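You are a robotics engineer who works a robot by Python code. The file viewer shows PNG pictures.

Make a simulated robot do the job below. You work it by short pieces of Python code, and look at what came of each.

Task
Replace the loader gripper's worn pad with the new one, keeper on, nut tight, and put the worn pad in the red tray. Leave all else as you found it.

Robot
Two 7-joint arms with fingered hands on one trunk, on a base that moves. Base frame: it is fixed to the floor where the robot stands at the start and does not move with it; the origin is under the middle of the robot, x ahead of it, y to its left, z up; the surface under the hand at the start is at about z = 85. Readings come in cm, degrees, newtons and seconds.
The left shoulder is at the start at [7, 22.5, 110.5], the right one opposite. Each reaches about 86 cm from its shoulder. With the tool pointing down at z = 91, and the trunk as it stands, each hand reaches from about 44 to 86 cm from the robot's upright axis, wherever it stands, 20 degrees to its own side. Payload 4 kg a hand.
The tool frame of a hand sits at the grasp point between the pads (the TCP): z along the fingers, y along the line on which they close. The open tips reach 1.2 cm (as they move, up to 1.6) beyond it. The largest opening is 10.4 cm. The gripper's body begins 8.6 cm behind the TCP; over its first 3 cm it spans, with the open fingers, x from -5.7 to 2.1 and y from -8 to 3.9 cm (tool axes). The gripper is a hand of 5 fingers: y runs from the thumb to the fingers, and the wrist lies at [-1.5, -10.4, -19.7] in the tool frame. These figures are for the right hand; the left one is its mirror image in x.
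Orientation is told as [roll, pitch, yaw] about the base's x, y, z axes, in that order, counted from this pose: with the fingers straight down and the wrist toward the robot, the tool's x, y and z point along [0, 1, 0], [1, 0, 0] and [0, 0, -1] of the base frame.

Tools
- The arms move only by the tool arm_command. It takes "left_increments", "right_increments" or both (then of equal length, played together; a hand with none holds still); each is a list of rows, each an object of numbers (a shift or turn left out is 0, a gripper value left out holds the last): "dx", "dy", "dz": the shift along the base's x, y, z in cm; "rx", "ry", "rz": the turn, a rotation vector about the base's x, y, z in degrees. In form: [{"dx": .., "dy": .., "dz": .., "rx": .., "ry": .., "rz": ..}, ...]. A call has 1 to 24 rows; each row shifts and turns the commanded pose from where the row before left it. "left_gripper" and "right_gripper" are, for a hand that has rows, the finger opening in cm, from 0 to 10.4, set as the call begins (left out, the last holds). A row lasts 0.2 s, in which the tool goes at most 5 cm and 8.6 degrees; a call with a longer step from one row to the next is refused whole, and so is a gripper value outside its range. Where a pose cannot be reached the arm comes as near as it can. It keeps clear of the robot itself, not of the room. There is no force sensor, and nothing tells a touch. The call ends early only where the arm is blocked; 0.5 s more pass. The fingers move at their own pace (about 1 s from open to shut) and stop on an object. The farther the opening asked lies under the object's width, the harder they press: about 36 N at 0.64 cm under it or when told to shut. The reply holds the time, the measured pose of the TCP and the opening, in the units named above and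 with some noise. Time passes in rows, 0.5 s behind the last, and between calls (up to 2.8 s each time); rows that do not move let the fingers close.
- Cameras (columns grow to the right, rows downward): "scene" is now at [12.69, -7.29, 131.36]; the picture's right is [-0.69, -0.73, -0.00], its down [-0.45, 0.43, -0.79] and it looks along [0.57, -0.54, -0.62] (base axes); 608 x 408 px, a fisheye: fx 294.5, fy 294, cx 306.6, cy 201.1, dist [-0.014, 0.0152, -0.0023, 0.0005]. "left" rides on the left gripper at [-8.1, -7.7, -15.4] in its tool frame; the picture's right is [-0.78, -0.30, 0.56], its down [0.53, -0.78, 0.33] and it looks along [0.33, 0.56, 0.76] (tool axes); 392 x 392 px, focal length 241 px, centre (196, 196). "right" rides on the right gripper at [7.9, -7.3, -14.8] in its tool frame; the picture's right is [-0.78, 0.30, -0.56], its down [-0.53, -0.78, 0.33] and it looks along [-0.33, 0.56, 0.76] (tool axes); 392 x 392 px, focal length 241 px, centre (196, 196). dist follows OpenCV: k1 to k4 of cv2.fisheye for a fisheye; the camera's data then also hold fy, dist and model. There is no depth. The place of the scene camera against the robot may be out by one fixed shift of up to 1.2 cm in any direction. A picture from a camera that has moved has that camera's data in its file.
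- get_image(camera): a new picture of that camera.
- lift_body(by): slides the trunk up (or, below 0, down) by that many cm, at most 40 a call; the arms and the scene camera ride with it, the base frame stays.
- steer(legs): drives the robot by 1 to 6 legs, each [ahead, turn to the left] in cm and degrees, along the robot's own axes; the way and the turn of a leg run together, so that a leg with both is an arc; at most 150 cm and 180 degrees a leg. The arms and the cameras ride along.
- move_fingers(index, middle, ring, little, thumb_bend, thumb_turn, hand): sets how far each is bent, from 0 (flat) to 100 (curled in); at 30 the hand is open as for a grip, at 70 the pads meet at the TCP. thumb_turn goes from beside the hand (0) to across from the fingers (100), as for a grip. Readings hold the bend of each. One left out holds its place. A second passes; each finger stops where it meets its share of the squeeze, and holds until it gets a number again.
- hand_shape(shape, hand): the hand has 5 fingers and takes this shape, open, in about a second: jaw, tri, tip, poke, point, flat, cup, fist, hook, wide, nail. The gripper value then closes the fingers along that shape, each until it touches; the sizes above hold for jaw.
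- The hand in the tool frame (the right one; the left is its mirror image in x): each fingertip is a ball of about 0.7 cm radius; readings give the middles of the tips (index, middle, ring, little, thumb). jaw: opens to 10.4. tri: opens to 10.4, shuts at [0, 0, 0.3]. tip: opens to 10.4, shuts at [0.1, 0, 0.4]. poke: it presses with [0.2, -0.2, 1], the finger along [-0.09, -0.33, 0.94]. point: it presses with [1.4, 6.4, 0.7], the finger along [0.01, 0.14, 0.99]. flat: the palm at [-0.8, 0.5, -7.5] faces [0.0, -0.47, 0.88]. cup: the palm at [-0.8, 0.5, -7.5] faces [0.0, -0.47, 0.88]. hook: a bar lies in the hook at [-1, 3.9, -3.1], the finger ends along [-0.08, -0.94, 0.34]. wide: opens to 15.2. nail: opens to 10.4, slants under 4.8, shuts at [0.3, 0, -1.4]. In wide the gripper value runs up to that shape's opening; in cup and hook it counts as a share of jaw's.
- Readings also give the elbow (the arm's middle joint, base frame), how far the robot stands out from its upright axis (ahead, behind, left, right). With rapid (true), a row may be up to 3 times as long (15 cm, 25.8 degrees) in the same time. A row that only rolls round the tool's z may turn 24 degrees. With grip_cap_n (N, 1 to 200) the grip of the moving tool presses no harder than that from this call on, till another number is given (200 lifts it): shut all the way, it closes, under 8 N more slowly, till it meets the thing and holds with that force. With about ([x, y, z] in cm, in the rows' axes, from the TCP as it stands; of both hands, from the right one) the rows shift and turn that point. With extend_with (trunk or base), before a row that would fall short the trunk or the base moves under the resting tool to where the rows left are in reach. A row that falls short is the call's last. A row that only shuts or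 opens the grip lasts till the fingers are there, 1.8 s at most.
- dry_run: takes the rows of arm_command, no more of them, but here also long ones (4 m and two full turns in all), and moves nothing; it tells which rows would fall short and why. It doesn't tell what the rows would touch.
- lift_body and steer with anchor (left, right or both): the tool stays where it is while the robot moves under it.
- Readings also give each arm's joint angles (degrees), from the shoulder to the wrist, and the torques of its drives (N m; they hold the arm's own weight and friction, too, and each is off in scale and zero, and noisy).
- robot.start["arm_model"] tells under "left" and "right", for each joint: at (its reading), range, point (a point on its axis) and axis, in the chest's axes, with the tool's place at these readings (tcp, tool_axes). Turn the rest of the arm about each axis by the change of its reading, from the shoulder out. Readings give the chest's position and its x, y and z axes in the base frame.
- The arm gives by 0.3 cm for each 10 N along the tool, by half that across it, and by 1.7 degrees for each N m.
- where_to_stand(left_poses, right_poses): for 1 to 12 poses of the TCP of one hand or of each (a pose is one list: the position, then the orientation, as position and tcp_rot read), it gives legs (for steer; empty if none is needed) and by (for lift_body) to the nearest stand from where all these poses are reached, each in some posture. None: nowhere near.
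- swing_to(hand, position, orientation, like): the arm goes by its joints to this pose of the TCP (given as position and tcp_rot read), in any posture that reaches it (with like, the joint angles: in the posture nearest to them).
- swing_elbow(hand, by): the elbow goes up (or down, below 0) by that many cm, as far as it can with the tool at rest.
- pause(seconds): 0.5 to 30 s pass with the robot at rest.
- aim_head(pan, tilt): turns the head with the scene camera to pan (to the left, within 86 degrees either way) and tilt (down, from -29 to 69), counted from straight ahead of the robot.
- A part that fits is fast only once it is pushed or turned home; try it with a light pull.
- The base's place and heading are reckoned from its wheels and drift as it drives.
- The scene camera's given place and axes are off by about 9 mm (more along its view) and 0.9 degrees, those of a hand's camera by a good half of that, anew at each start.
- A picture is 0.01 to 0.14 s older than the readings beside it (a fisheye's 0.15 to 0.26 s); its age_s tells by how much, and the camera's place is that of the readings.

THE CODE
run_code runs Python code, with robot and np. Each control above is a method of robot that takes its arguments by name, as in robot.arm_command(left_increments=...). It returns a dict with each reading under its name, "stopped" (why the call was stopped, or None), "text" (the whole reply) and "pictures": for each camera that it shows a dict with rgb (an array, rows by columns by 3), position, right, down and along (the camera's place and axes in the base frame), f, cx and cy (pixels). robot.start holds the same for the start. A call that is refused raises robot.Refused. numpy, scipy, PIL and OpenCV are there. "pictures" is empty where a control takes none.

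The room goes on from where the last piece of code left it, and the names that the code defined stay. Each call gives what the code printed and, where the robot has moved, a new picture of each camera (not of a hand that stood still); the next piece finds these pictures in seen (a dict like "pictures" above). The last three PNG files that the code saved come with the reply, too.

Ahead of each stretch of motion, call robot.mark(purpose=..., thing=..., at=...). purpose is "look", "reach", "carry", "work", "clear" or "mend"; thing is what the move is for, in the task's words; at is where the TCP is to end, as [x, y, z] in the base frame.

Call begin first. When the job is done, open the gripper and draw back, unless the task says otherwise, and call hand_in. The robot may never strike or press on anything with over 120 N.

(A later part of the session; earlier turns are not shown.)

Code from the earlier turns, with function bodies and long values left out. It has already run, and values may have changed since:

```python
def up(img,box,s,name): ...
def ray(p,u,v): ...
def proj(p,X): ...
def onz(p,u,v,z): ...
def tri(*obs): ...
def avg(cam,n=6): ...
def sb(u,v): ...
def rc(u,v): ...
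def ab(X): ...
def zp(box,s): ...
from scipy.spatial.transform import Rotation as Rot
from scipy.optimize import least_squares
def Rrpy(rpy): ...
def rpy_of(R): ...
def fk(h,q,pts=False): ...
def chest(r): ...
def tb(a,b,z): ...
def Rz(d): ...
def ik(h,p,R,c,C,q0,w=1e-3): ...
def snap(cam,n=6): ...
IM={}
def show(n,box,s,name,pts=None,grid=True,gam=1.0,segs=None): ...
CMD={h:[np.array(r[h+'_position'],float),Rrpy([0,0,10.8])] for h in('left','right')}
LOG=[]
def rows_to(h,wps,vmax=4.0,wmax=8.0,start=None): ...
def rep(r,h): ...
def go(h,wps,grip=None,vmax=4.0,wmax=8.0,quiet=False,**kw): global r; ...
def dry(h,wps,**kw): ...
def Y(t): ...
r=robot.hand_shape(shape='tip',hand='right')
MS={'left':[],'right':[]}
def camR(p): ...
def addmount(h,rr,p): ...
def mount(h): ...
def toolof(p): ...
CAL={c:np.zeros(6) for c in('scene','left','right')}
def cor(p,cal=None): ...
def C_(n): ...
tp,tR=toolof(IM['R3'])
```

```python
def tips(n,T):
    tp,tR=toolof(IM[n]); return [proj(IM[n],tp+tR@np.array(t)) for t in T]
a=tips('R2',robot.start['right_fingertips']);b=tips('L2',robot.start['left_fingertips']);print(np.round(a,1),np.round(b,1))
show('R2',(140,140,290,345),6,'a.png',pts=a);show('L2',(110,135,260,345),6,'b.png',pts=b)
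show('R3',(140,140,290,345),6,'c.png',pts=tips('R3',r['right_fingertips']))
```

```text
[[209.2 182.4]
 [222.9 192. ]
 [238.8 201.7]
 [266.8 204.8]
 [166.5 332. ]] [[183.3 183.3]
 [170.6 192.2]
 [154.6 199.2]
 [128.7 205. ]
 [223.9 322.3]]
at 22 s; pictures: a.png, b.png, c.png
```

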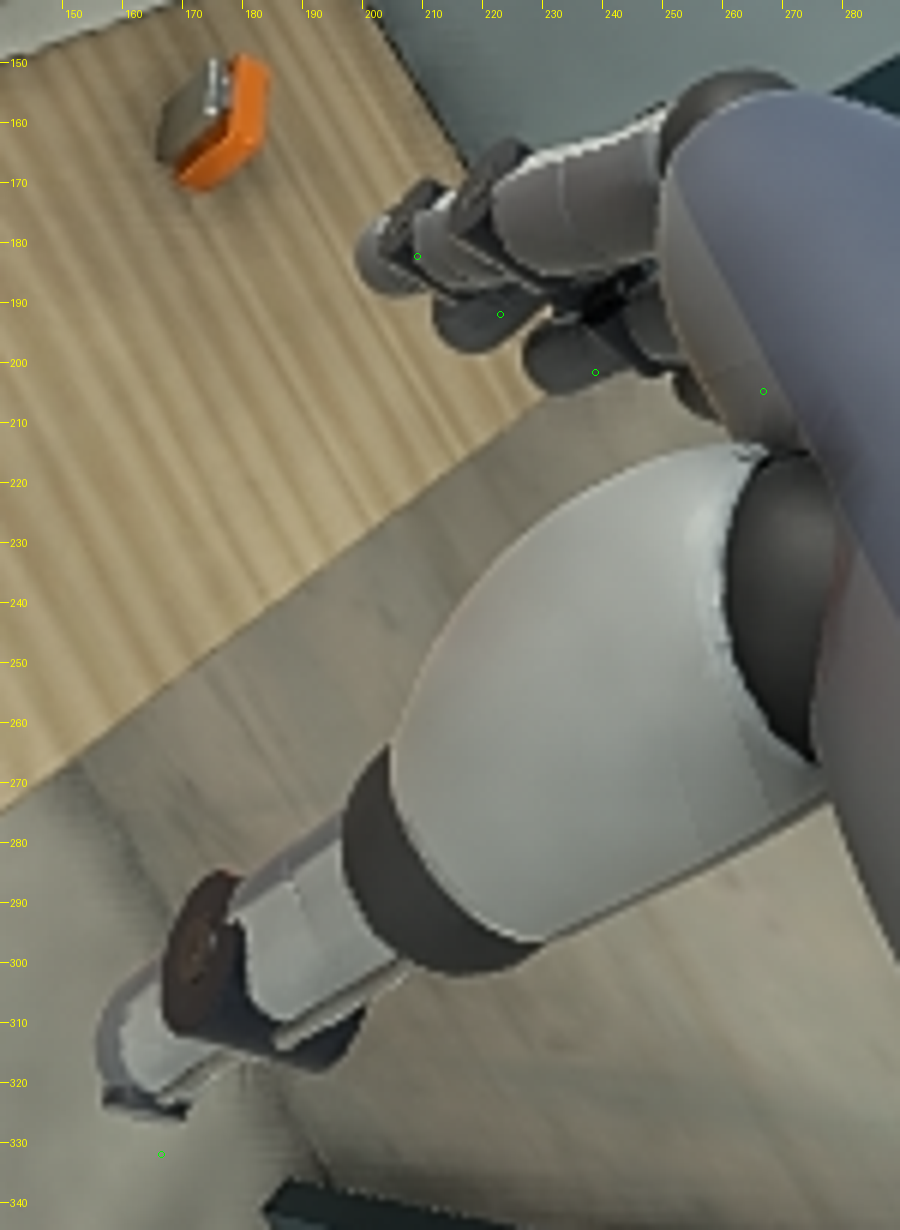

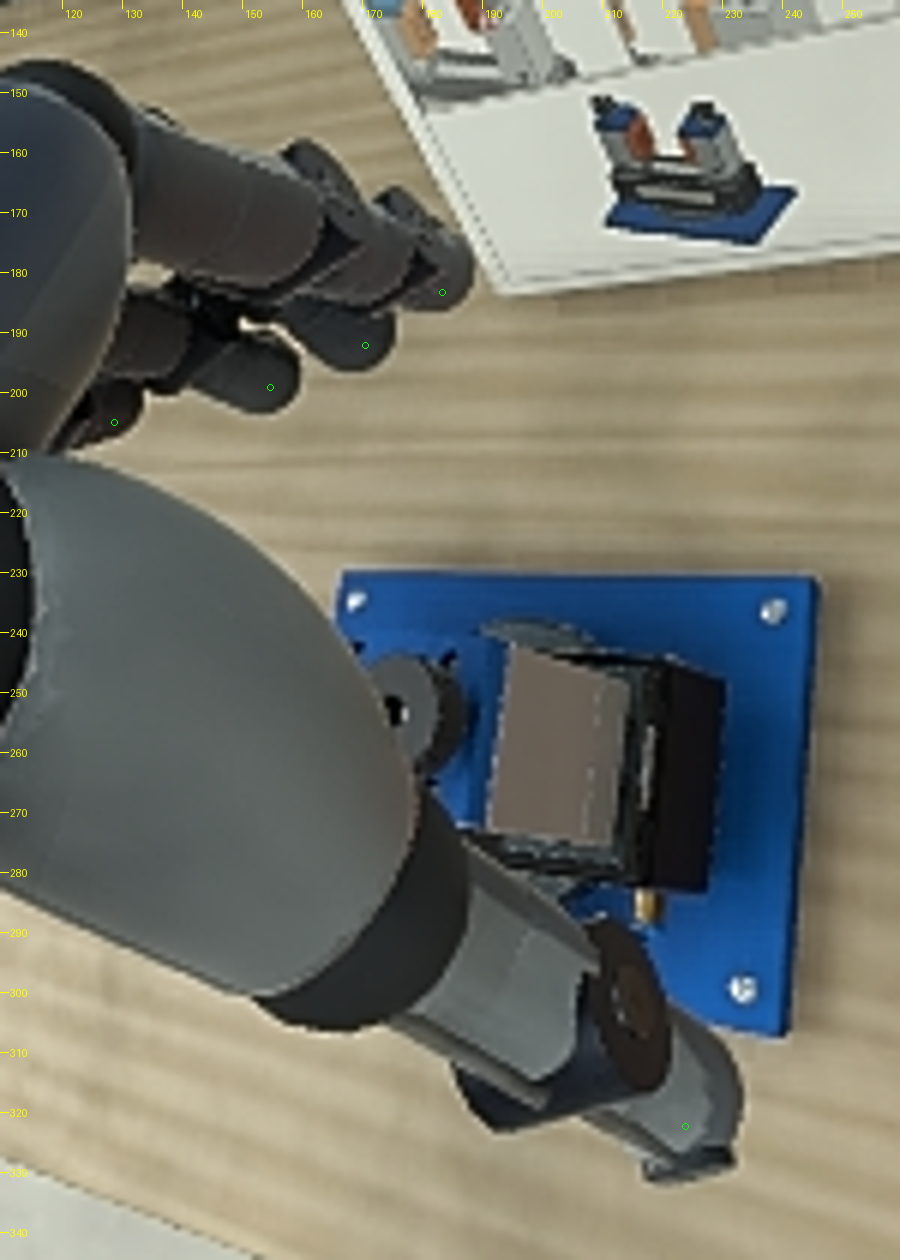

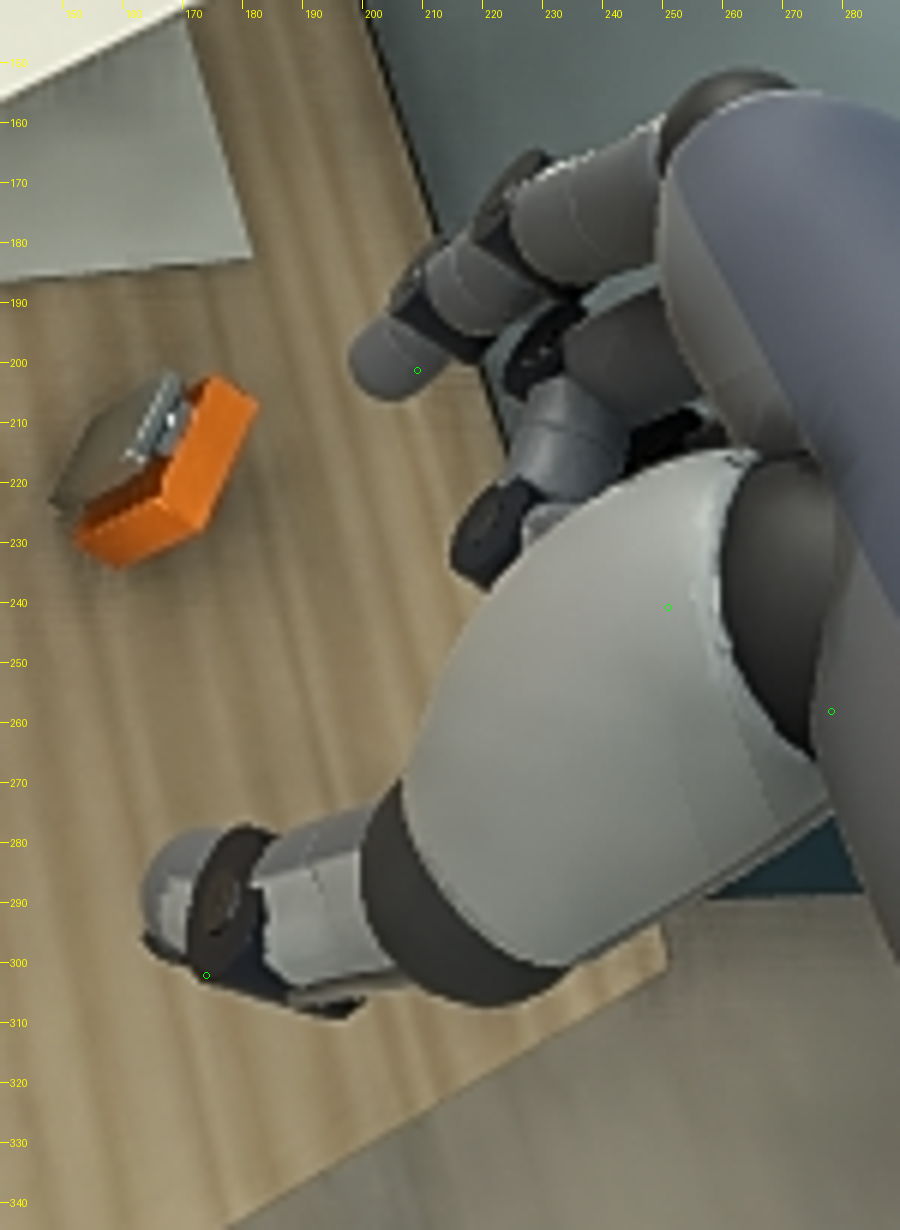

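```python
OBS={'bTL':{'S2':(369.6,190.6),'L2':(288.8,138),'R2':(105,73.7),'R3':(86.7,65.3)},
'bTR':{'S2':(410.4,200),'L2':(352.9,125.6),'R2':(128.7,113.5),'R3':(101.3,129)},
'bBR':{'S2':(404,228.7),'L2':(355.7,160.4),'R2':(107,131.7),'R3':(65.9,150.5)},
'bBL':{'S2':(363.2,218),'L2':(295.8,168.3),'R2':(84.5,93.7),'R3':(54.3,89.8)},
'cTR':{'S2':(452.6,112),'R2':(230.7,68.3),'R3':(287.7,81.3)},
'cTL':{'S2':(287.4,87.6),'L2':(130.9,68.1)},
'cBR':{'S2':(426.6,238.7),'R2':(117.8,156),'R3':(68.2,191.6)},
'foot':{'R2':(176.5,137.3),'R3':(181.7,182.6)},
'g1':{'S2':(398.3,152),'L2':(308.3,72.2),'R2':(153,61.3),'R3':(156.5,53.8)},
'g2':{'S2':(440.6,160.4),'R2':(178.5,103.5),'R3':(178.8,128)},
'g3':{'S2':(432.3,198.7),'R2':(145.4,129.7),'R3':(118,159.5)}}
sr=robot.start['right_fingertips'];sl=robot.start['left_fingertips']
TOBS=[('R2',sr[0],(205.5,182)),('R2',sr[1],(218.3,191.7)),('R2',sr[2],(233.3,198.8)),('R2',sr[4],(167,313.5)),('R3',[-.05,4.2,.42],(204.5,199.5)),('R3',[.1,-4.3,.29],(174.3,288.7)),
('L2',sl[0],(181.8,179.7)),('L2',sl[1],(168.8,189.7)),('L2',sl[2],(153,196.6)),('L2',sl[3],(127.5,201.5)),('L2',sl[4],(221.8,318))]
PT={}
def BA(verbose=True,st=1.5):
    global CAL
    names=[k for k in OBS if len(OBS[k])>1]; ims=sorted({n for k in names for n in OBS[k] if IM[n]['cam']!='scene'})
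    X0=[tri(*[(C_(n),*uv) for n,uv in OBS[k].items()])[0] for k in names]
    cams=['scene','left','right']; TL={n:toolof(IM[n]) for n,_,_ in TOBS}
    def un(x):
        cal={c:x[6*i:6*i+6] for i,c in enumerate(cams)}; X=x[18:18+3*len(names)].reshape(-1,3); D=x[18+3*len(names):].reshape(-1,6); return cal,X,D
    def f(x,det=False):
        cal,X,D=un(x); res=[]; cs={}; lab=[]
        for n in IM:
            c=IM[n]['cam']; cs[n]=cor(IM[n],{c:cal[c]+(D[ims.index(n)] if n in ims else 0)})
        for k,Xk in zip(names,X):
            for n,uv in OBS[k].items(): res.append((proj(cs[n],Xk)-uv)/.4); lab.append((k,n,res[-1]*.4))
        for n,t,uv in TOBS:
            res.append((proj(cor(IM[n],cal),TL[n][0]+TL[n][1]@np.array(t))-uv)/st); lab.append(('tip',n,res[-1]*st))
        if det: return lab
        res+= [cal['scene']/[1,1,1.3,.8,.8,.8],cal['left']/[.5,.5,.7,.5,.5,.5],cal['right']/[.5,.5,.7,.5,.5,.5],(D/[.04,.04,.04,.06,.06,.06]).ravel()]
        return np.concatenate(res)
    s=least_squares(f,np.r_[np.concatenate([CAL[c] for c in cams]),np.ravel(X0),np.zeros(6*len(ims))],loss='soft_l1',f_scale=2)
    CAL,X,D=un(s.x); sd=np.sqrt(np.diag(np.linalg.inv(s.jac.T@s.jac)))
    for k,Xk in zip(names,X): PT[k]=Xk
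    for i,c in enumerate(cams): print(c,CAL[c].round(2),sd[6*i:6*i+6].round(2))
    lab=f(s.x,True); print('rms',np.sqrt(np.mean([l[2]**2 for l in lab if l[0]!='tip'])).round(2),[(l[0],l[1],l[2].round(1).tolist()) for l in lab if np.abs(l[2]).max()>.8])
    if verbose: print({k:ab(PT[k]).tolist() for k in names})
BA()
def padpts(x):
    a,b,z,yaw,W,T,H=x; o=tb(a,b,z); R=Y(yaw); ex,ey=R[:,0],R[:,1]
    return lambda sx,sy,sz:o+ex*sx*T/2+ey*sy*W/2+np.array([0,0,H*sz])
PO=[('R3',(1,-1,1),(166,223)),('R3',(-1,-1,1),(173.3,228)),('R3',(-1,1,1),(182.8,206.7)),('R3',(1,1,1),(175.2,201.6)),('R3',(1,-1,0),(151.5,229)),('R3',(-1,-1,0),(159,234.8)),
('R2',(1,-1,1),(178,163)),('R2',(-1,-1,1),(183.3,164)),('R2',(-1,1,1),(184.5,150.7)),('R2',(1,1,1),(179,148.3)),('R2',(1,-1,0),(168.4,169.8)),('R2',(-1,-1,0),(174,171.7))]
s=least_squares(lambda x:np.concatenate([proj(C_(n),padpts(x)(*k))-uv for n,k,uv in PO]),[85.5,-65,85,48,4,1.4,5]);print(s.x.round(2),s.fun.round(1)); PADX=s.x
```

```text
scene [-0.09  0.28  0.67 -0.55 -0.04  1.42] [0.61 0.65 0.32 0.51 0.5  0.37]
left [ 0.02  0.31 -0.1   0.12  0.38 -0.01] [0.12 0.16 0.16 0.34 0.28 0.22]
right [ 0.29  0.25 -1.94  0.27 -0.21  0.02] [0.11 0.11 0.18 0.21 0.24 0.27]
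rms 0.19 [('tip', 'R2', [0.1, 1.1]), ('tip', 'R3', [1.3, -0.1]), ('tip', 'R3', [-0.9, -0.2])]
{'bTL': [77.3, -41.9, 92.5], 'bTR': [77.1, -51.9, 92.5], 'bBR': [73.7, -51.8, 86.5], 'bBL': [73.9, -41.8, 86.6], 'cTR': [88.1, -58.0, 111.6], 'cTL': [88.4, -16.3, 111.8], 'cBR': [73.1, -57.6, 85.7], 'foot': [92.7, -57.8, 84.9], 'g1': [82.4, -46.9, 101.4], 'g2': [82.2, -57.0, 101.4], 'g3': [77.8, -56.8, 93.6]}
[ 86.02 -64.37  84.91  46.61   4.01   1.5    4.75] [-0.7 -0.3  0.1 -0.1  0.  -0.   0.1 -0.1  0.4  1.1  0.4 -0.1 -0.2 -1.2
 -0.3 -0.  -0.2  0.   0.2  0.2  0.2  0.2 -0.3  0.2]
at 22 s; pictures: none, as the robot has not moved
```

```python
go('right',[(tb(84.3,-65.8,97),Y(46.6)),(tb(86.0,-64.4,92.5),Y(46.6))],vmax=3.5)
def shot(n,h):
    IM[n]=snap(h)
    if h!='scene': addmount(h,r,IM[n])
shot('R4','right')
def boxsegs(p,P):
    S=[]
    for sz in (0,1): S.append([proj(p,P(sx,sy,sz)) for sx,sy in((1,1),(1,-1),(-1,-1),(-1,1),(1,1))])
    for sx,sy in((1,1),(1,-1),(-1,-1),(-1,1)): S.append([proj(p,P(sx,sy,0)),proj(p,P(sx,sy,1))])
    return S
show('R4',(125,180,225,305),9,'a.png',segs=boxsegs(C_('R4'),padpts(PADX)),gam=.8); print(toolof(IM['R4'])[0],tb(86,-64.4,92.5),r['right_fingertips'])
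```

```text
right t 23.6 stop None pos [ 60.71 -88.74  92.35] err [ 0.05 -0.06 -0.15] rot [0.3, -0.2, 27.7] rerr [ 0.4 -0.  -0.1] w 7.24 
   q [-61.8, 129.2, 37.9, 61.3, 138.3, -40.2, -28.9] tq [17.36, 5.47, 4.97, -3.48, 0.05, 0.77, 0.03] elb [22.11, -97.99, 119.59] chest z 110.6
[ 60.70460488 -88.70223585  92.3401165 ] [ 60.6579256  -88.67906214  92.5       ] [[-0.05, 4.2, 0.42], [-0.86, -0.32, -4.75], [-2.47, -0.77, -5.49], [-3.62, -0.78, -6.19], [0.1, -4.3, 0.29]]
at 24 s; pictures: scene, right, a.png
```

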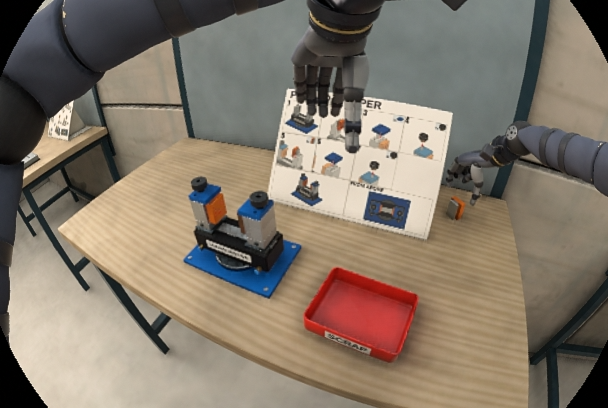

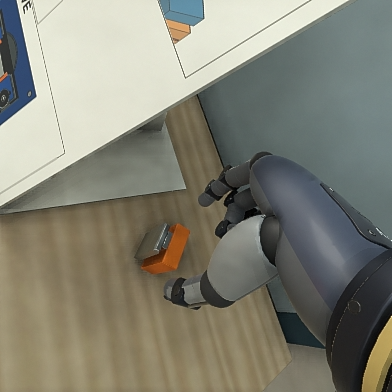

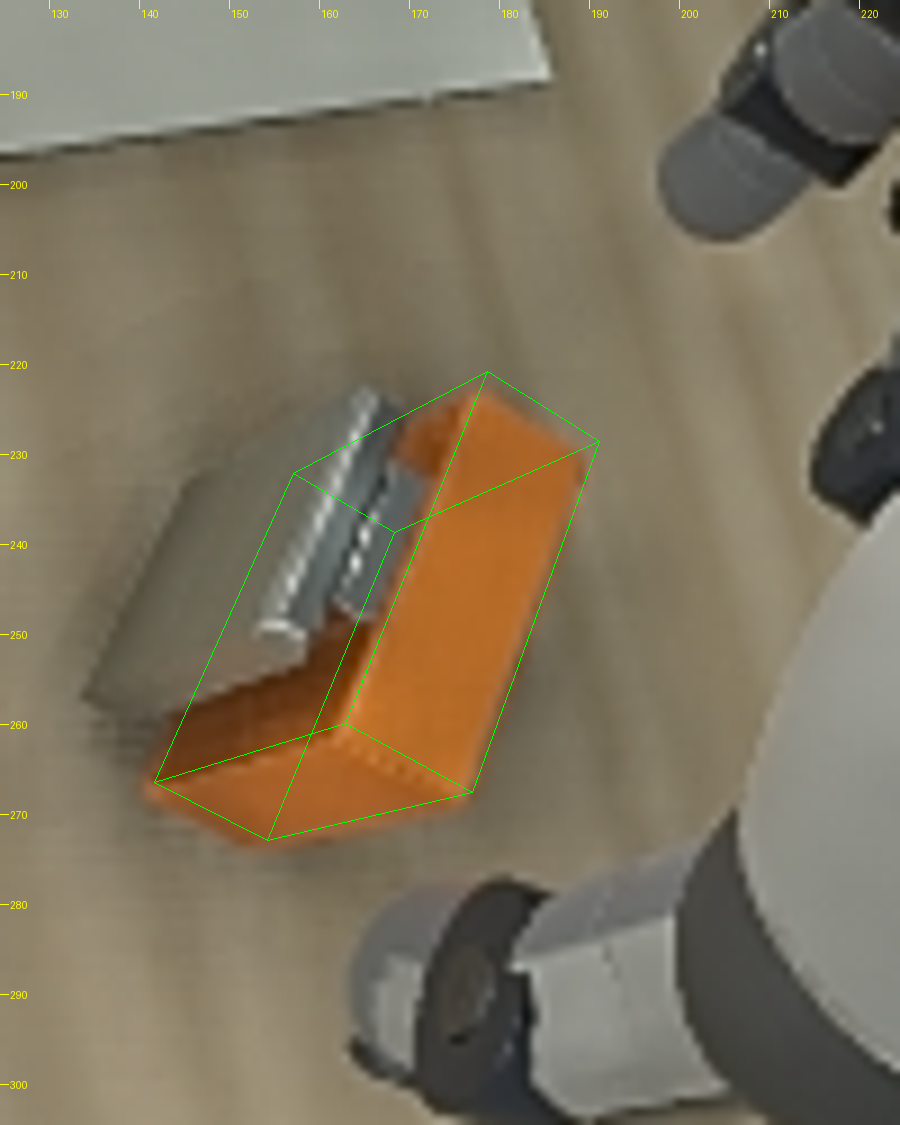

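```python
go('right',[(tb(85.9,-64.45,88.9),Y(46.6),3)],quiet=True)
go('right',[(None,None,1)],grip=0,grip_cap_n=18); print(r['right_fingertips'],r['right_bend'])
shot('R5','right'); show('R5',(125,180,235,305),9,'a.png',gam=.8)
```

```text
right t 27.1 stop None pos [ 60.53 -88.75  89.03] err [-0.02 -0.06  0.13] rot [0.3, -0.2, 27.7] rerr [ 0.4 -0.  -0.1] w 3.24 
   q [-66.0, 128.6, 39.0, 61.5, 138.5, -36.7, -30.3] tq [17.28, 5.12, 5.41, -3.7, 0.17, 0.75, -0.01] elb [22.63, -97.75, 117.84] chest z 110.6
[[-0.06, 2.24, 0.41], [-0.93, -0.45, -5.25], [-2.46, -0.72, -5.96], [-3.62, -0.77, -6.61], [0.0, -2.68, 0.28]] [58.0, 96.0, 98.0, 99.0, 55.0, 100.0]
at 27 s; pictures: scene, right, a.png
```

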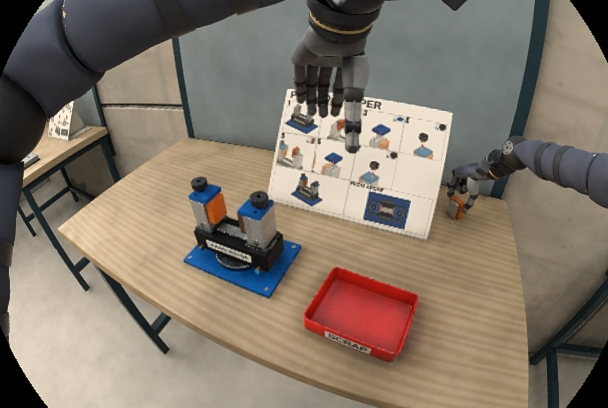

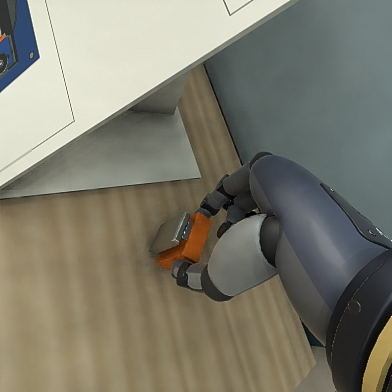

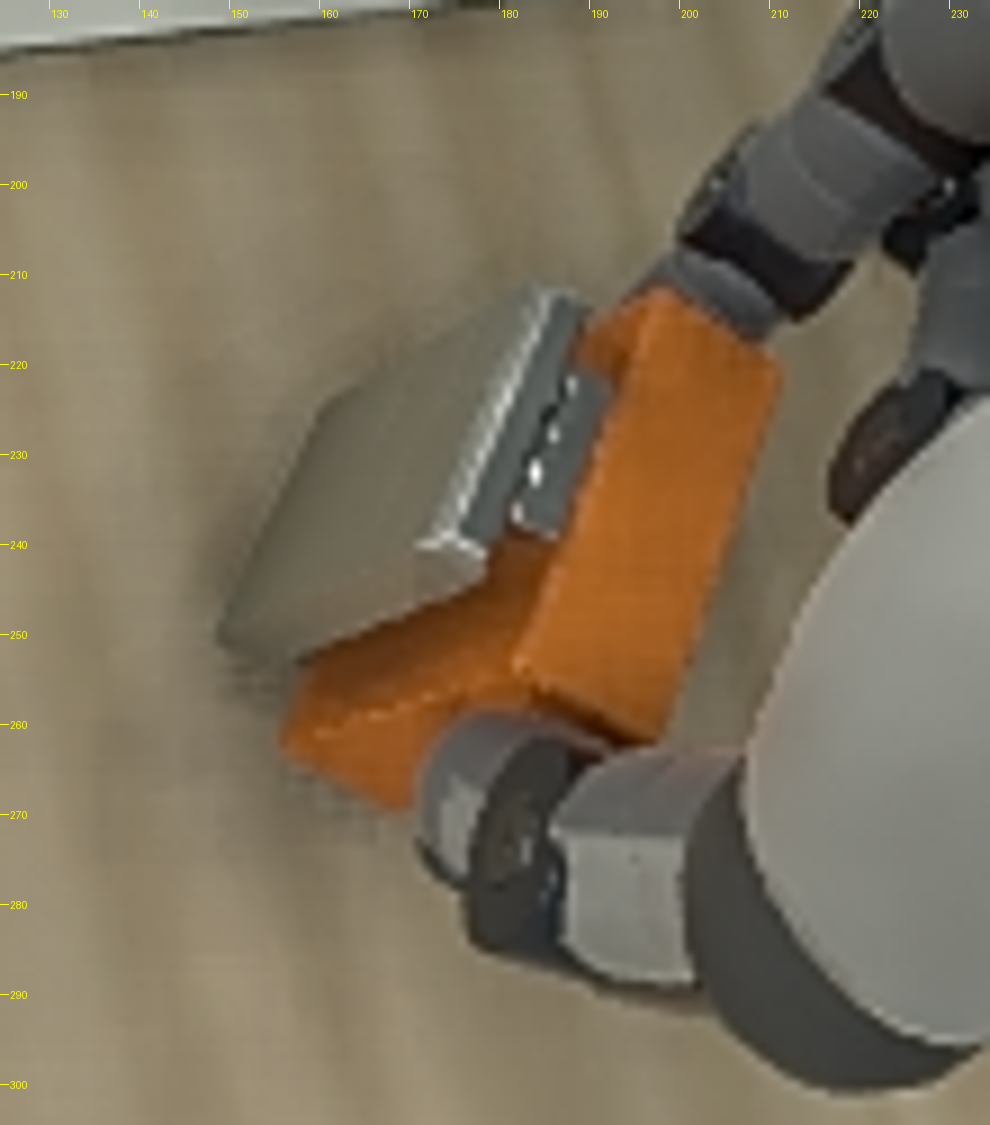

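```python
def vcam(h,p,R):
    t,M=mount(h); M=R@M; q={'cam':h,'position':np.array(p)+R@t,'right':M[:,0],'down':M[:,1],'along':M[:,2],'f':241.1,'cx':196.,'cy':196.}; return cor(q)
WP=[(tb(85.5,-64.9,93.5),Y(46.6)),(tb(78,-68,97),Y(58)),(tb(68,-59,97),Y(105)),(tb(65,-43.5,94),Y(160)),(tb(65,-43.5,89),Y(160))]
dry('right',WP)
dry('left',[(tb(42,-10,111),Y(-30)),(tb(53.5,-23,110),Y(-2)),(tb(53.5,-23,99),Y(-2)),(tb(53.5,-23,110),Y(-2)),(tb(52,-49,108),Y(-2)),(tb(52,-49,91),Y(-2)),(tb(65,-43.5,100),Y(-20)),(tb(65,-43.5,89),Y(-20))])
for P,y in [((42,-10,111),-30),((45,-8,111),-40),((44,-10,109),-40)]:
    v=vcam('left',tb(*P),Y(y)); print(P,y,ab(v['position']),[proj(v,tb(*X)).round() for X in[(54,-27.3,103),(54,-24,98),(65,-43.5,88)]])
c,C=chest(r)
for zc in (110.5,118):
  c[2]=zc;q=np.array(r['right_joint angles'])
  for p,R in WP+[(tb(54,-27.3,103),Y(y)) for y in(150,120,90,60,30,0,-30)]:
    q,e=ik('right',p,R,c,C,q); print(zc,ab(p),rpy_of(R).round()[2]+19,q.round(),round(e,2),ab(C@fk('right',q,True)[2][3]+c))
```

```text
right hand would fall short: row 8, 9, 10 (row 8: joint 1, 2 at its end (1 is at the shoulder); short by 4.7 cm and 16.0 degrees; another posture of the arm reaches the last pose; with extend_with the robot looks for a place from which the rows are in reach)
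right fingertips at the last pose, as now bent (base frame): [[45.9, -60.8, 88.6], [48.4, -61.8, 94.2], [49.6, -60.7, 95.0], [50.3, -59.8, 95.6], [49.6, -63.9, 88.7]]
left hand would fall short: row 2, 3 (row 2: joint 7 at its end (1 is at the shoulder); short by 7.8 cm and 14.0 degrees; another posture of the arm reaches the last pose; with extend_with the robot looks for a place from which the rows are in reach)
left fingertips at the last pose, as now bent (base frame): [[51.6, -66.2, 88.8], [52.8, -64.9, 88.7], [53.9, -63.7, 89.1], [54.6, -62.3, 91.0], [42.9, -58.4, 88.9]]
(42, -10, 111) -30 [ 31.  -13.  126.5] [array([237.,  96.]), array([239., 136.]), array([268.,  69.])]
(45, -8, 111) -40 [ 33.6  -9.1 126.5] [array([236.,  94.]), array([242., 135.]), array([252.,  76.])]
(44, -10, 109) -40 [ 32.6 -11.1 124.5] [array([218.,  98.]), array([225., 139.]), array([241.,  78.])]
110.5 [ 85.5 -64.9  93.5] 47.0 [-59. 128.  37.  64. 136. -41. -27.] 0.0 [ 52.  -86.4 120.1]
110.5 [ 78. -68.  97.] 58.0 [-43. 115.  34.  81. 128. -49. -31.] 0.0 [ 47.5 -93.8 120.5]
110.5 [ 68. -59.  97.] 105.0 [-54. 121.  48.  85. 143. -65. -67.] 0.0 [ 50.  -90.2 120.3]
110.5 [ 65.  -43.5  94. ] 160.0 [ -63.  144.   52.   76.  153.  -78. -108.] 6.45 [ 53.8 -77.2 121.9]
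110.5 [ 65.  -43.5  89. ] 160.0 [ -63.  144.   45.   80.  155.  -71. -112.] 7.56 [ 53.9 -77.4 121.8]
110.5 [ 54.  -27.3 103. ] 150.0 [-63. 144.  71.  92. 147. -61. -76.] 12.87 [ 53.6 -77.1 122.6]
110.5 [ 54.  -27.3 103. ] 120.0 [-63. 144.  72.  95. 136. -48. -44.] 9.09 [ 53.6 -77.1 122.6]
110.5 [ 54.  -27.3 103. ] 90.0 [-63. 144.  74. 101. 109. -43.   2.] 7.03 [ 53.5 -77.1 122.6]
110.5 [ 54.  -27.3 103. ] 60.0 [-63. 144.  77. 107.  84. -51.  48.] 7.61 [ 53.5 -77.1 122.7]
110.5 [ 54.  -27.3 103. ] 30.0 [-63. 144.  79. 112.  74. -66.  80.] 10.54 [ 53.5 -77.1 122.8]
110.5 [ 54.  -27.3 103. ] 0.0 [-63. 144.  80. 113.  75. -81. 106.] 14.65 [ 53.5 -77.1 122.9]
110.5 [ 54.  -27.3 103. ] -30.0 [-63. 144.  81. 112.  83. -92. 129.] 18.82 [ 53.5 -77.1 122.9]
118 [ 85.5 -64.9  93.5] 47.0 [-63. 134.  22.  63. 161. -29. -44.] 0.05 [ 53.3 -83.4 127. ]
118 [ 78. -68.  97.] 58.0 [-44. 124.  14.  82. 153. -32. -49.] 0.0 [ 48.9 -90.5 130.2]
118 [ 68. -59.  97.] 105.0 [-53. 127.  31.  86. 156. -52. -81.] 0.0 [ 50.9 -87.8 128.9]
118 [ 65.  -43.5  94. ] 160.0 [ -63.  144.   43.   82.  156.  -67. -115.] 8.31 [ 53.9 -77.4 129.2]
118 [ 65.  -43.5  89. ] 160.0 [ -63.  144.   37.   86.  158.  -60. -119.] 10.15 [ 53.9 -77.5 129. ]
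118 [ 54.  -27.3 103. ] 150.0 [-63. 144.  63.  96. 149. -53. -82.] 13.51 [ 53.7 -77.1 129.8]
118 [ 54.  -27.3 103. ] 120.0 [-63. 144.  63.  99. 138. -39. -49.] 9.87 [ 53.7 -77.1 129.8]
118 [ 54.  -27.3 103. ] 90.0 [-63. 144.  64. 105. 106. -32.   4.] 7.88 [ 53.7 -77.1 129.8]
118 [ 54.  -27.3 103. ] 60.0 [-63. 144.  66. 111.  76. -42.  55.] 8.45 [ 53.6 -77.1 129.9]
118 [ 54.  -27.3 103. ] 30.0 [-63. 144.  69. 115.  68. -58.  87.] 11.3 [ 53.6 -77.1 130. ]
118 [ 54.  -27.3 103. ] 0.0 [-63. 144.  71. 116.  71. -73. 111.] 15.26 [ 53.6 -77.1 130. ]
118 [ 54.  -27.3 103. ] -30.0 [-63. 144.  72. 115.  81. -85. 133.] 19.24 [ 53.6 -77.1 130.1]
at 27 s; pictures: scene
```

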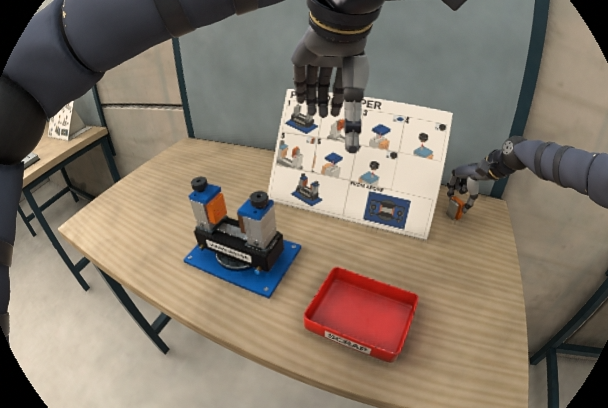

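```python
c,C=chest(r); q0=np.array(r['right_joint angles'])
def sim(h,qa,qb,c,C,n=9):
    for t in np.linspace(0,1,n):
        q=qa+(qb-qa)*t; p,R,P=fk(h,q,True); p=C@p+c;R=C@R
        print('  ',round(t,2),ab(p),(rpy_of(R)+[0,0,18.8]).round(),'wrist',ab(C@P[5]+c),'elbow',ab(C@P[3]+c),'cam',ab(p+R@mount(h)[0]))
for st,en in [(((72,-70,100),55),((62,-50,101),130)),(((66,-72,102),50),((62,-47,100),140))]:
    qa,e=ik('right',tb(*st[0]),Y(st[1]),c,C,q0); 
    qb,e2=ik('right',tb(*en[0]),Y(en[1]),c,C,np.array([75,45,-60,70,100,-95,-70.]))
    print(qa.round(),e,qb.round(),e2); sim('right',qa,qb,c,C)
qL=np.array(r['left_joint angles'])
for P,y in [((42,-10,111),-30),((42,-12,111),-15),((53.5,-23,110),-2),((53.5,-23,99),-2),((52,-49,91),-2),((65,-43.5,89),-20),((65,-43.5,89),-5)]:
    qL,e=ik('left',tb(*P),Y(y),c,C,qL); print(P,y,qL.round(),round(e,2),ab(C@fk('left',qL,True)[2][3]+c))
dry('left',[(tb(42,-12,111),Y(-15)),(tb(53.5,-23,110),Y(-2)),(tb(53.5,-23,99),Y(-2)),(tb(53.5,-23,110),Y(-2)),(tb(52,-49,108),Y(-2)),(tb(52,-49,91),Y(-2)),(tb(65,-43.5,100),Y(-20)),(tb(65,-43.5,89),Y(-20))])
```

```text
[-37. 100.  46.  97. 107. -61. -13.] 0.0003666534904702715 [ 80.  44. -55.  82. 112. -99. -57.] 6.424970096150767e-05
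   0.0 [ 72. -70. 100.] [ 0.  0. 55.] wrist [ 67.2 -79.4 119.7] elbow [ 43.7 -99.2 115.6] cam [ 61.4 -71.3 114.8]
   0.12 [ 71.5 -74.8  98.8] [ 2. -0. 54.] wrist [ 67.2 -84.7 118.4] elbow [  41.6 -101.2  112.7] cam [ 61.4 -76.4 113.9]
   0.25 [ 70.5 -76.6  96.5] [ 7. -1. 56.] wrist [ 67.5 -87.7 115.7] elbow [  40.7 -101.8  108.9] cam [ 61.1 -79.4 112. ]
   0.38 [ 69.3 -75.1  94.2] [11. -3. 62.] wrist [ 68.5 -87.8 112.6] elbow [  41.3 -100.9  105.1] cam [ 61.1 -80.  109.7]
   0.5 [ 68.3 -71.1  92.8] [13. -7. 72.] wrist [ 70.  -84.9 110.3] elbow [ 43.3 -98.5 101.9] cam [ 61.3 -78.3 108. ]
   0.62 [ 67.1 -65.5  92.8] [ 13. -10.  84.] wrist [ 71.6 -79.5 109.7] elbow [ 46.3 -94.9 100.2] cam [ 61.7 -74.8 107.6]
   0.75 [ 65.6 -59.6  94.5] [ 10. -11.  99.] wrist [ 72.5 -72.4 111.4] elbow [ 49.7 -90.5 100.5] cam [ 61.9 -70.3 108.8]
   0.88 [ 63.8 -54.2  97.3] [  5.  -8. 115.] wrist [ 72.1 -64.6 115.3] elbow [ 52.9 -85.6 102.9] cam [ 61.6 -65.3 111.6]
   1.0 [ 62. -50. 101.] [  0.  -0. 130.] wrist [ 69.9 -57.  120.7] elbow [ 55.1 -80.9 107.4] cam [ 60.5 -60.6 115.8]
[  6. 131. -19. 111. 145. -34. -28.] 0.0004758594276039991 [  81.   37.  -57.   75.  112. -103.  -66.] 2.9863374323634492e-05
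   0.0 [ 66. -72. 102.] [ 0.  0. 50.] wrist [ 60.4 -81.  121.7] elbow [ 35.3 -96.  132. ] cam [ 55.3 -72.4 116.8]
   0.12 [ 66.4 -74.4 101.1] [ 4. -3. 54.] wrist [ 61.9 -85.3 120.1] elbow [  35.4 -100.4  126.1] cam [ 56.1 -76.8 116. ]
   0.25 [ 66.6 -74.8  99. ] [ 8. -6. 59.] wrist [ 63.8 -87.5 117.2] elbow [  36.8 -102.6  119.7] cam [ 57.  -79.3 113.9]
   0.38 [ 66.6 -72.8  96.7] [10. -9. 68.] wrist [ 66.2 -87.  114. ] elbow [  39.3 -102.5  113.5] cam [ 58.2 -79.8 111.3]
   0.5 [ 66.5 -69.   94.9] [ 11. -12.  79.] wrist [ 69.  -83.8 111.5] elbow [  42.9 -100.3  108.4] cam [ 59.7 -78.1 109.2]
   0.62 [ 66.1 -63.8  94.2] [ 10. -13.  93.] wrist [ 71.6 -78.1 110.6] elbow [ 46.9 -96.1 105. ] cam [ 61.3 -74.6 108.1]
   0.75 [ 65.3 -58.   94.9] [  6. -12. 108.] wrist [ 73.2 -70.4 111.7] elbow [ 50.8 -90.4 103.6] cam [ 62.5 -69.7 108.6]
   0.88 [ 63.9 -52.2  96.9] [  3.  -8. 124.] wrist [ 73.2 -61.7 114.9] elbow [ 53.9 -83.7 104.5] cam [ 63.1 -63.9 110.8]
   1.0 [ 62. -47. 100.] [ -0.   0. 140.] wrist [ 71.  -52.6 119.7] elbow [ 55.7 -76.7 107.4] cam [ 62.4 -57.7 114.8]
(42, -10, 111) -30 [  84.   47.  -43.  104.  -90.   97. -169.] 10.55 [  9.9  -3.1 109.7]
(42, -12, 111) -15 [  90.   50.  -52.  101.  -90.   90. -169.] 3.37 [  8.1  -2.6 111.8]
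(53.5, -23, 110) -2 [  94.   28.  -62.   89. -104.   88. -153.] 0.0 [ 19.8  -8.1 113.9]
(53.5, -23, 99) -2 [  83.   32.  -66.   97. -112.   79. -150.] 0.0 [ 17.8  -6.7 107.9]
(52, -49, 91) -2 [  77.    2.  -78.  104. -134.   88. -116.] 0.0 [ 29.2 -19.6 103.6]
(65, -43.5, 89) -20 [  76.   -2.  -73.   69. -121.   66. -162.] 0.0 [ 30.2 -21.6 103.4]
(65, -43.5, 89) -5 [  76.   -3.  -74.   71. -131.   71. -142.] 0.0 [ 30.5 -22.4 103.5]
left hand would fall short: row 2 (row 2: joint 7 at its end (1 is at the shoulder); short by 2.0 cm and 3.0 degrees; another posture of the arm reaches the last pose; with extend_with the robot looks for a place from which the rows are in reach)
left fingertips at the last pose, as now bent (base frame): [[51.6, -66.2, 88.8], [52.8, -64.9, 88.7], [53.9, -63.7, 89.1], [54.6, -62.3, 91.0], [42.9, -58.4, 88.9]]
at 27 s; pictures: scene
```

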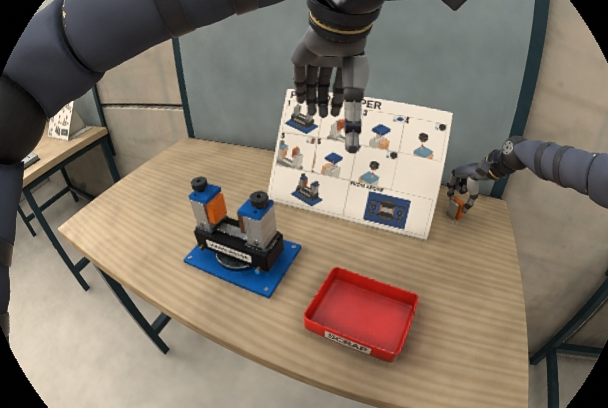

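```python
def go2(wl,wr,n=None,**kw):
    global r
    rl,el=rows_to('left',wl); rr,er=rows_to('right',wr); m=max(len(rl),len(rr))
    rl+=[{'dx':0}]*(m-len(rl)); rr+=[{'dx':0}]*(m-len(rr))
    r=robot.arm_command(left_increments=rl,right_increments=rr,**kw); LOG.append(r)
    if r['stopped']:
        print('STOPPED',r['text'])
        for h in CMD: CMD[h]=[np.array(r[h+'_position']),Rrpy(r[h+'_tcp_rot'])]
    else: CMD['left'],CMD['right']=el,er
    rep(r,'left');rep(r,'right')
dry('left',[(tb(43,-10,113),Y(2))])
v=vcam('left',tb(43,-10,113),Y(2)); print([proj(v,tb(*X)).round() for X in[(54,-27.3,103),(54,-24,98),(65,-43.5,88)]])
robot.mark(purpose='carry',thing='new pad',at=tb(65,-43.5,89).round(1).tolist())
go2([(tb(43,-10,113),Y(2),9)],[(tb(85.8,-64.6,90.5),Y(46.6),1),(tb(85.0,-65.4,93.5),Y(46.6),1),(tb(80,-68.5,99),Y(50),3),(tb(72,-70,104),Y(55),4)])
shot('R6','right');shot('L3','left');shot('S3','scene')
show('R6',(125,180,235,305),9,'a.png',gam=.8)
```

```text
every row is in reach
left fingertips at the last pose, as now bent (base frame): [[42.8, -25.5, 112.8], [43.4, -23.9, 112.7], [44.0, -22.3, 113.1], [44.1, -20.8, 115.0], [31.8, -21.6, 112.9]]
[array([341.,  97.]), array([320., 138.]), array([410.,  53.])]
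left t 29.4 stop None pos [ 37.25 -22.98 113.15] err [-0.23  0.34  0.15] rot [-0.3, 0.0, -16.8] rerr [-0.3  0.1  0. ] w 10.38 
   q [109.8, 53.2, -77.2, 93.6, -85.4, 81.7, -163.9] tq [12.87, -3.01, 7.61, -0.5, 0.0, -0.84, 0.11] elb [3.97, -4.68, 118.19] chest z 110.33
right t 29.4 stop None pos [ 45.37 -89.4  103.94] err [-0.23  0.07 -0.06] rot [0.0, 0.2, 36.1] rerr [-0.1  0.2 -0.1] w 3.12 
   q [-15.0, 110.6, 19.6, 94.2, 120.5, -56.5, -17.5] tq [9.9, 13.38, 7.24, -2.88, 0.21, 0.72, -0.06] elb [8.18, -106.68, 121.99] chest z 110.33
at 29 s; pictures: scene, right, left, a.png
```

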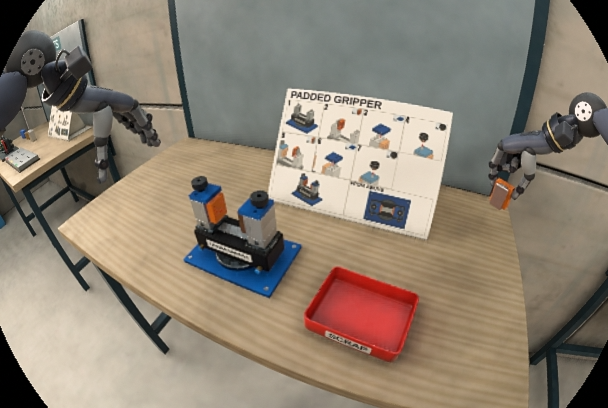

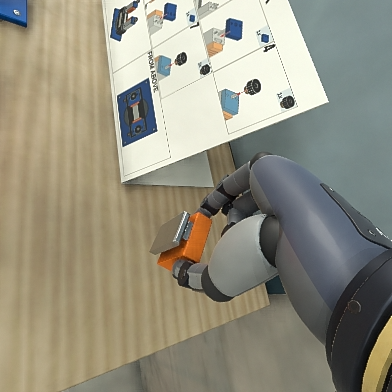

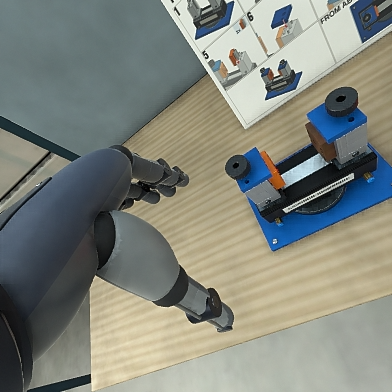

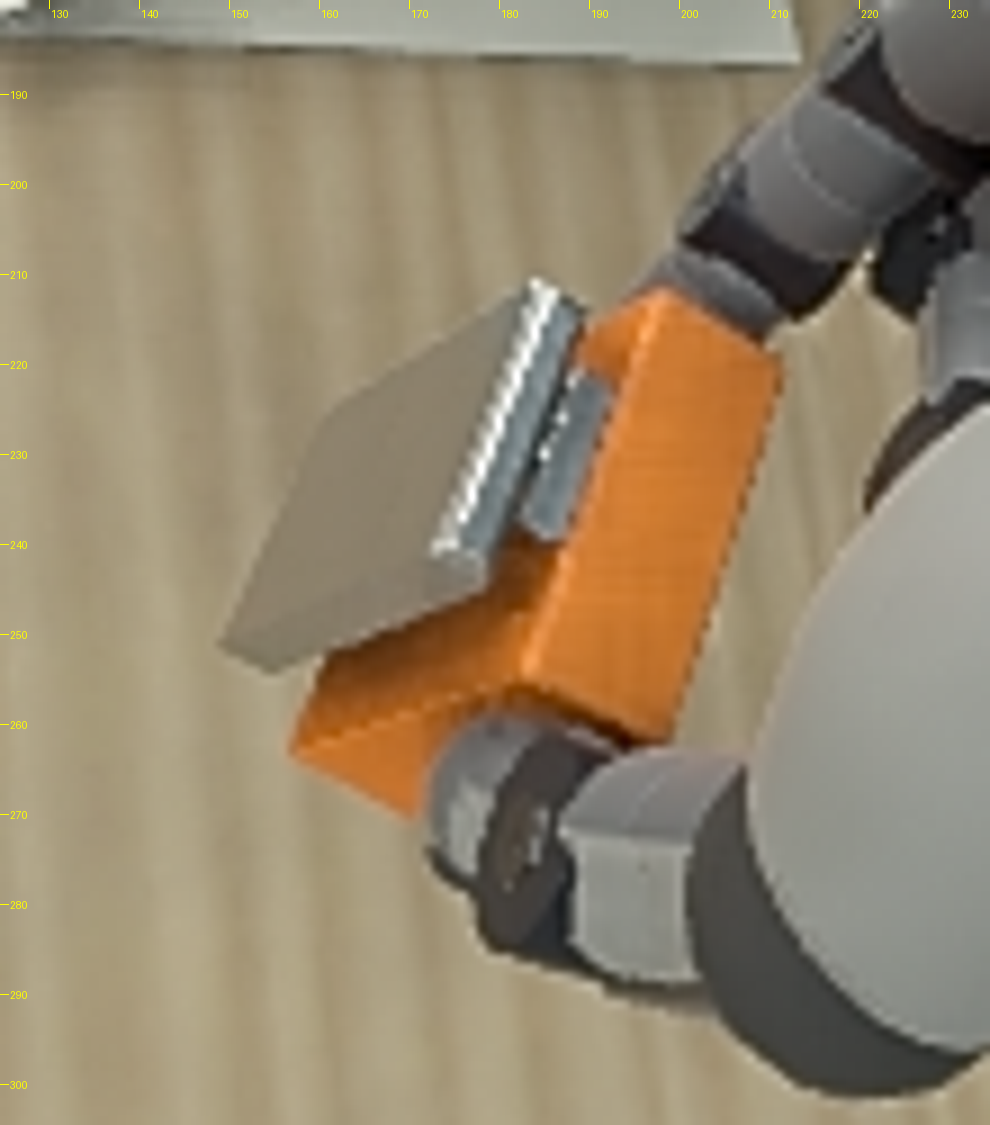

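```python
c,C=chest(r)
qb,e=ik('right',tb(63,-47,102),Y(140),c,C,np.array([75,40,-52,75,105,-100,-66.]));print(qb.round(),e)
sim('right',np.array(r['right_joint angles']),qb,c,C,7)
try:
    r=robot.swing_to(hand='right',position=tb(63,-47,102).tolist(),orientation=[0,0,140-18.8],like=qb.tolist())
    CMD['right']=[tb(63,-47,102),Y(140)]; rep(r,'right')
    dry('right',[(tb(65,-43.5,94),Y(160)),(tb(65,-43.5,89),Y(160)),(tb(65,-43.5,96),Y(160)),(tb(62,-40,108),Y(120)),(tb(54,-27.3,108),Y(40)),(tb(54,-27.3,103),Y(20)),(tb(54,-27.3,103),Y(150))])
except robot.Refused as ex: print('refused',ex)
```

```text
[  82.   34.  -52.   70.  109. -108.  -66.] 5.3383106195393245e-05
   0.0 [ 71.8 -69.9 103.7] [ 0.  0. 55.] wrist [ 67.1 -79.3 123.5] elbow [ 42.3 -97.9 121.7] cam [ 61.2 -71.2 118.5]
   0.17 [ 71.6 -76.3 101. ] [ 5. -2. 55.] wrist [ 67.8 -87.2 120.2] elbow [  40.6 -101.2  115.2] cam [ 61.8 -78.8 116.1]
   0.33 [ 70.7 -76.4  96.7] [11. -5. 62.] wrist [ 69.5 -89.4 114.8] elbow [  41.5 -100.9  108.2] cam [ 62.2 -81.6 112. ]
   0.5 [ 69.6 -71.   93.6] [14. -9. 75.] wrist [ 72.3 -85.5 110.5] elbow [ 44.7 -97.3 102.7] cam [ 63.2 -79.4 108.5]
   0.67 [ 68.2 -62.7  93.6] [ 12. -12.  95.] wrist [ 75.  -76.5 109.9] elbow [ 49.2 -91.  100.4] cam [ 64.4 -73.6 107.7]
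   0.83 [ 66.  -54.1  96.7] [  6. -10. 118.] wrist [ 75.4 -64.7 114. ] elbow [ 53.4 -83.1 102.1] cam [ 64.9 -65.8 110.6]
   1.0 [ 63. -47. 102.] [ -0.   0. 140.] wrist [ 72.  -52.6 121.7] elbow [ 55.7 -74.9 107.6] cam [ 63.4 -57.7 116.7]
refused it found no way there; nothing moved
at 29 s; pictures: scene
```

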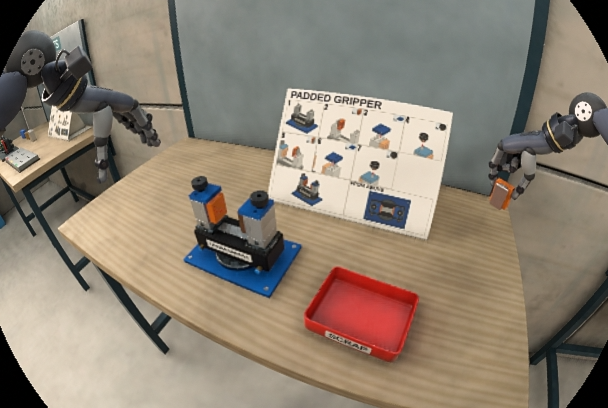

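```python
qa=np.array(r['right_joint angles'])
for P,y in [((65,-60,103),80),((64,-58,105),90),((64,-55,108),100),((65,-62,100),70),((63,-50,110),120)]:
  for like in ([35,60,-20,95,80,-70,-20],[55,55,-40,90,95,-85,-30],[75,45,-55,85,100,-95,-40]):
    qb,e=ik('right',tb(*P),Y(y),c,C,np.array(like,float))
    zs=[(C@fk('right',qa+(qb-qa)*t)[0]+c)[2] for t in np.linspace(0,1,15)]
    print(P,y,qb.round(),round(e,2),'minz',round(min(zs),1),'sink',round(min(zs[0],zs[-1])-min(zs),1),'elb',ab(C@fk('right',qb,True)[2][3]+c))
```

```text
(65, -60, 103) 80 [ 59.  58. -22. 101.  91. -96. -16.] 0.0 minz 99.5 sink 3.5 elb [ 50.7 -89.6 102.5]
(65, -60, 103) 80 [ 65.  63. -33. 101.  96. -90. -16.] 0.0 minz 99.7 sink 3.3 elb [ 50.1 -91.6 105.1]
(65, -60, 103) 80 [ 74.  68. -47. 101. 101. -83. -17.] 0.0 minz 99.8 sink 3.2 elb [ 49.4 -93.2 107.9]
(64, -58, 105) 90 [  65.   53.  -25.   97.   94. -101.  -22.] 0.0 minz 99.9 sink 3.8 elb [ 52.4 -86.6 103.2]
(64, -58, 105) 90 [ 70.  58. -35.  97.  99. -95. -22.] 0.0 minz 100.1 sink 3.6 elb [ 51.9 -88.7 105.5]
(64, -58, 105) 90 [ 77.  62. -46.  97. 104. -89. -24.] 0.0 minz 100.2 sink 3.5 elb [ 51.3 -90.4 108. ]
(64, -55, 108) 100 [  73.   45.  -28.   89.   96. -107.  -28.] 0.0 minz 100.0 sink 3.7 elb [ 54.4 -81.9 105. ]
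(64, -55, 108) 100 [  77.   50.  -37.   89.  101. -102.  -29.] 0.0 minz 100.3 sink 3.4 elb [ 54.  -84.1 107.1]
(64, -55, 108) 100 [ 83.  54. -47.  89. 106. -96. -30.] 0.0 minz 100.4 sink 3.3 elb [ 53.6 -85.8 109.1]
(65, -62, 100) 70 [ 49.  64. -19. 107.  88. -89.  -9.] 0.0 minz 98.4 sink 1.6 elb [ 48.2 -93.2 102. ]
(65, -62, 100) 70 [ 57.  71. -32. 107.  93. -81.  -9.] 0.0 minz 98.6 sink 1.4 elb [ 47.5 -95.2 105.3]
(65, -62, 100) 70 [ 70.  75. -50. 107.  98. -75.  -9.] 0.0 minz 98.6 sink 1.4 elb [ 46.8 -96.3 108.2]
(63, -50, 110) 120 [  82.   36.  -36.   76.  101. -112.  -43.] 0.0 minz 98.8 sink 4.9 elb [ 55.7 -76.1 108.3]
(63, -50, 110) 120 [  84.   38.  -40.   76.  104. -110.  -43.] 0.0 minz 98.8 sink 4.9 elb [ 55.7 -77.  109.1]
(63, -50, 110) 120 [  88.   41.  -48.   76.  109. -105.  -45.] 0.0 minz 98.9 sink 4.8 elb [ 55.5 -78.6 110.8]
at 29 s; pictures: none, as the robot has not moved
```

```python
r=robot.swing_to(hand='right',position=tb(64,-58,105).tolist(),orientation=[0,0,90-18.8],like=[72,59,-38,97,100,-94,-23])
CMD['right']=[tb(64,-58,105),Y(90)]; rep(r,'right')
dry('right',[(tb(65,-46,95),Y(150)),(tb(65,-43.5,91),Y(162)),(tb(65,-43.5,89),Y(162)),(tb(65,-43.5,96),Y(160)),(tb(62,-40,108),Y(120)),(tb(54,-27.3,108),Y(40)),(tb(54,-27.3,103),Y(20)),(tb(54,-27.3,103),Y(150))])
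```

```text
Traceback (most recent call last):
  File "code24", line 2, in <module>
    r=robot.swing_to(hand='right',position=tb(64,-58,105).tolist(),orientation=[0,0,90-18.8],like=[72,59,-38,97,100,-94,-23])
Refused: it found no way there; nothing moved
at 29 s; pictures: scene
```

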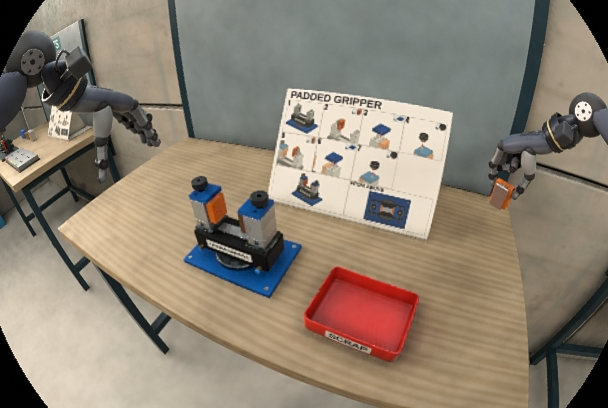

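```python
for P,y,like in [((65,-62,100),70,[57,71,-32,107,93,-81,-9]),((65,-62,100),70,[49,64,-19,107,88,-89,-9]),((66,-64,101),65,[40,70,-12,105,88,-85,-9])]:
    try:
        r=robot.swing_to(hand='right',position=tb(*P).tolist(),orientation=[0,0,y-18.8],like=like)
        CMD['right']=[tb(*P),Y(y)]; rep(r,'right'); break
    except robot.Refused as ex: print(P,'refused',ex)
dry('right',[(tb(65,-46,95),Y(150)),(tb(65,-43.5,91),Y(162)),(tb(65,-43.5,89),Y(162)),(tb(65,-43.5,96),Y(160)),(tb(62,-40,108),Y(120)),(tb(54,-27.3,108),Y(40)),(tb(54,-27.3,103),Y(20)),(tb(54,-27.3,103),Y(150))])
```

```text
right t 32.4 stop None pos [ 41.53 -79.6   99.86] err [-0.02  0.04 -0.14] rot [0.2, 0.0, 51.0] rerr [ 0.1  0.2 -0.2] w 3.12 
   q [54.6, 70.0, -29.9, 107.7, 92.3, -81.8, -8.4] tq [11.04, 7.29, 6.39, 0.63, 0.15, 0.86, 0.02] elb [14.42, -105.21, 105.23] chest z 110.74
every row is in reach
right fingertips at the last pose, as now bent (base frame): [[40.9, -41.5, 102.6], [43.1, -42.8, 108.9], [44.5, -42.0, 109.5], [45.4, -41.2, 110.1], [44.1, -45.2, 102.7]]
at 32 s; pictures: scene, right
```

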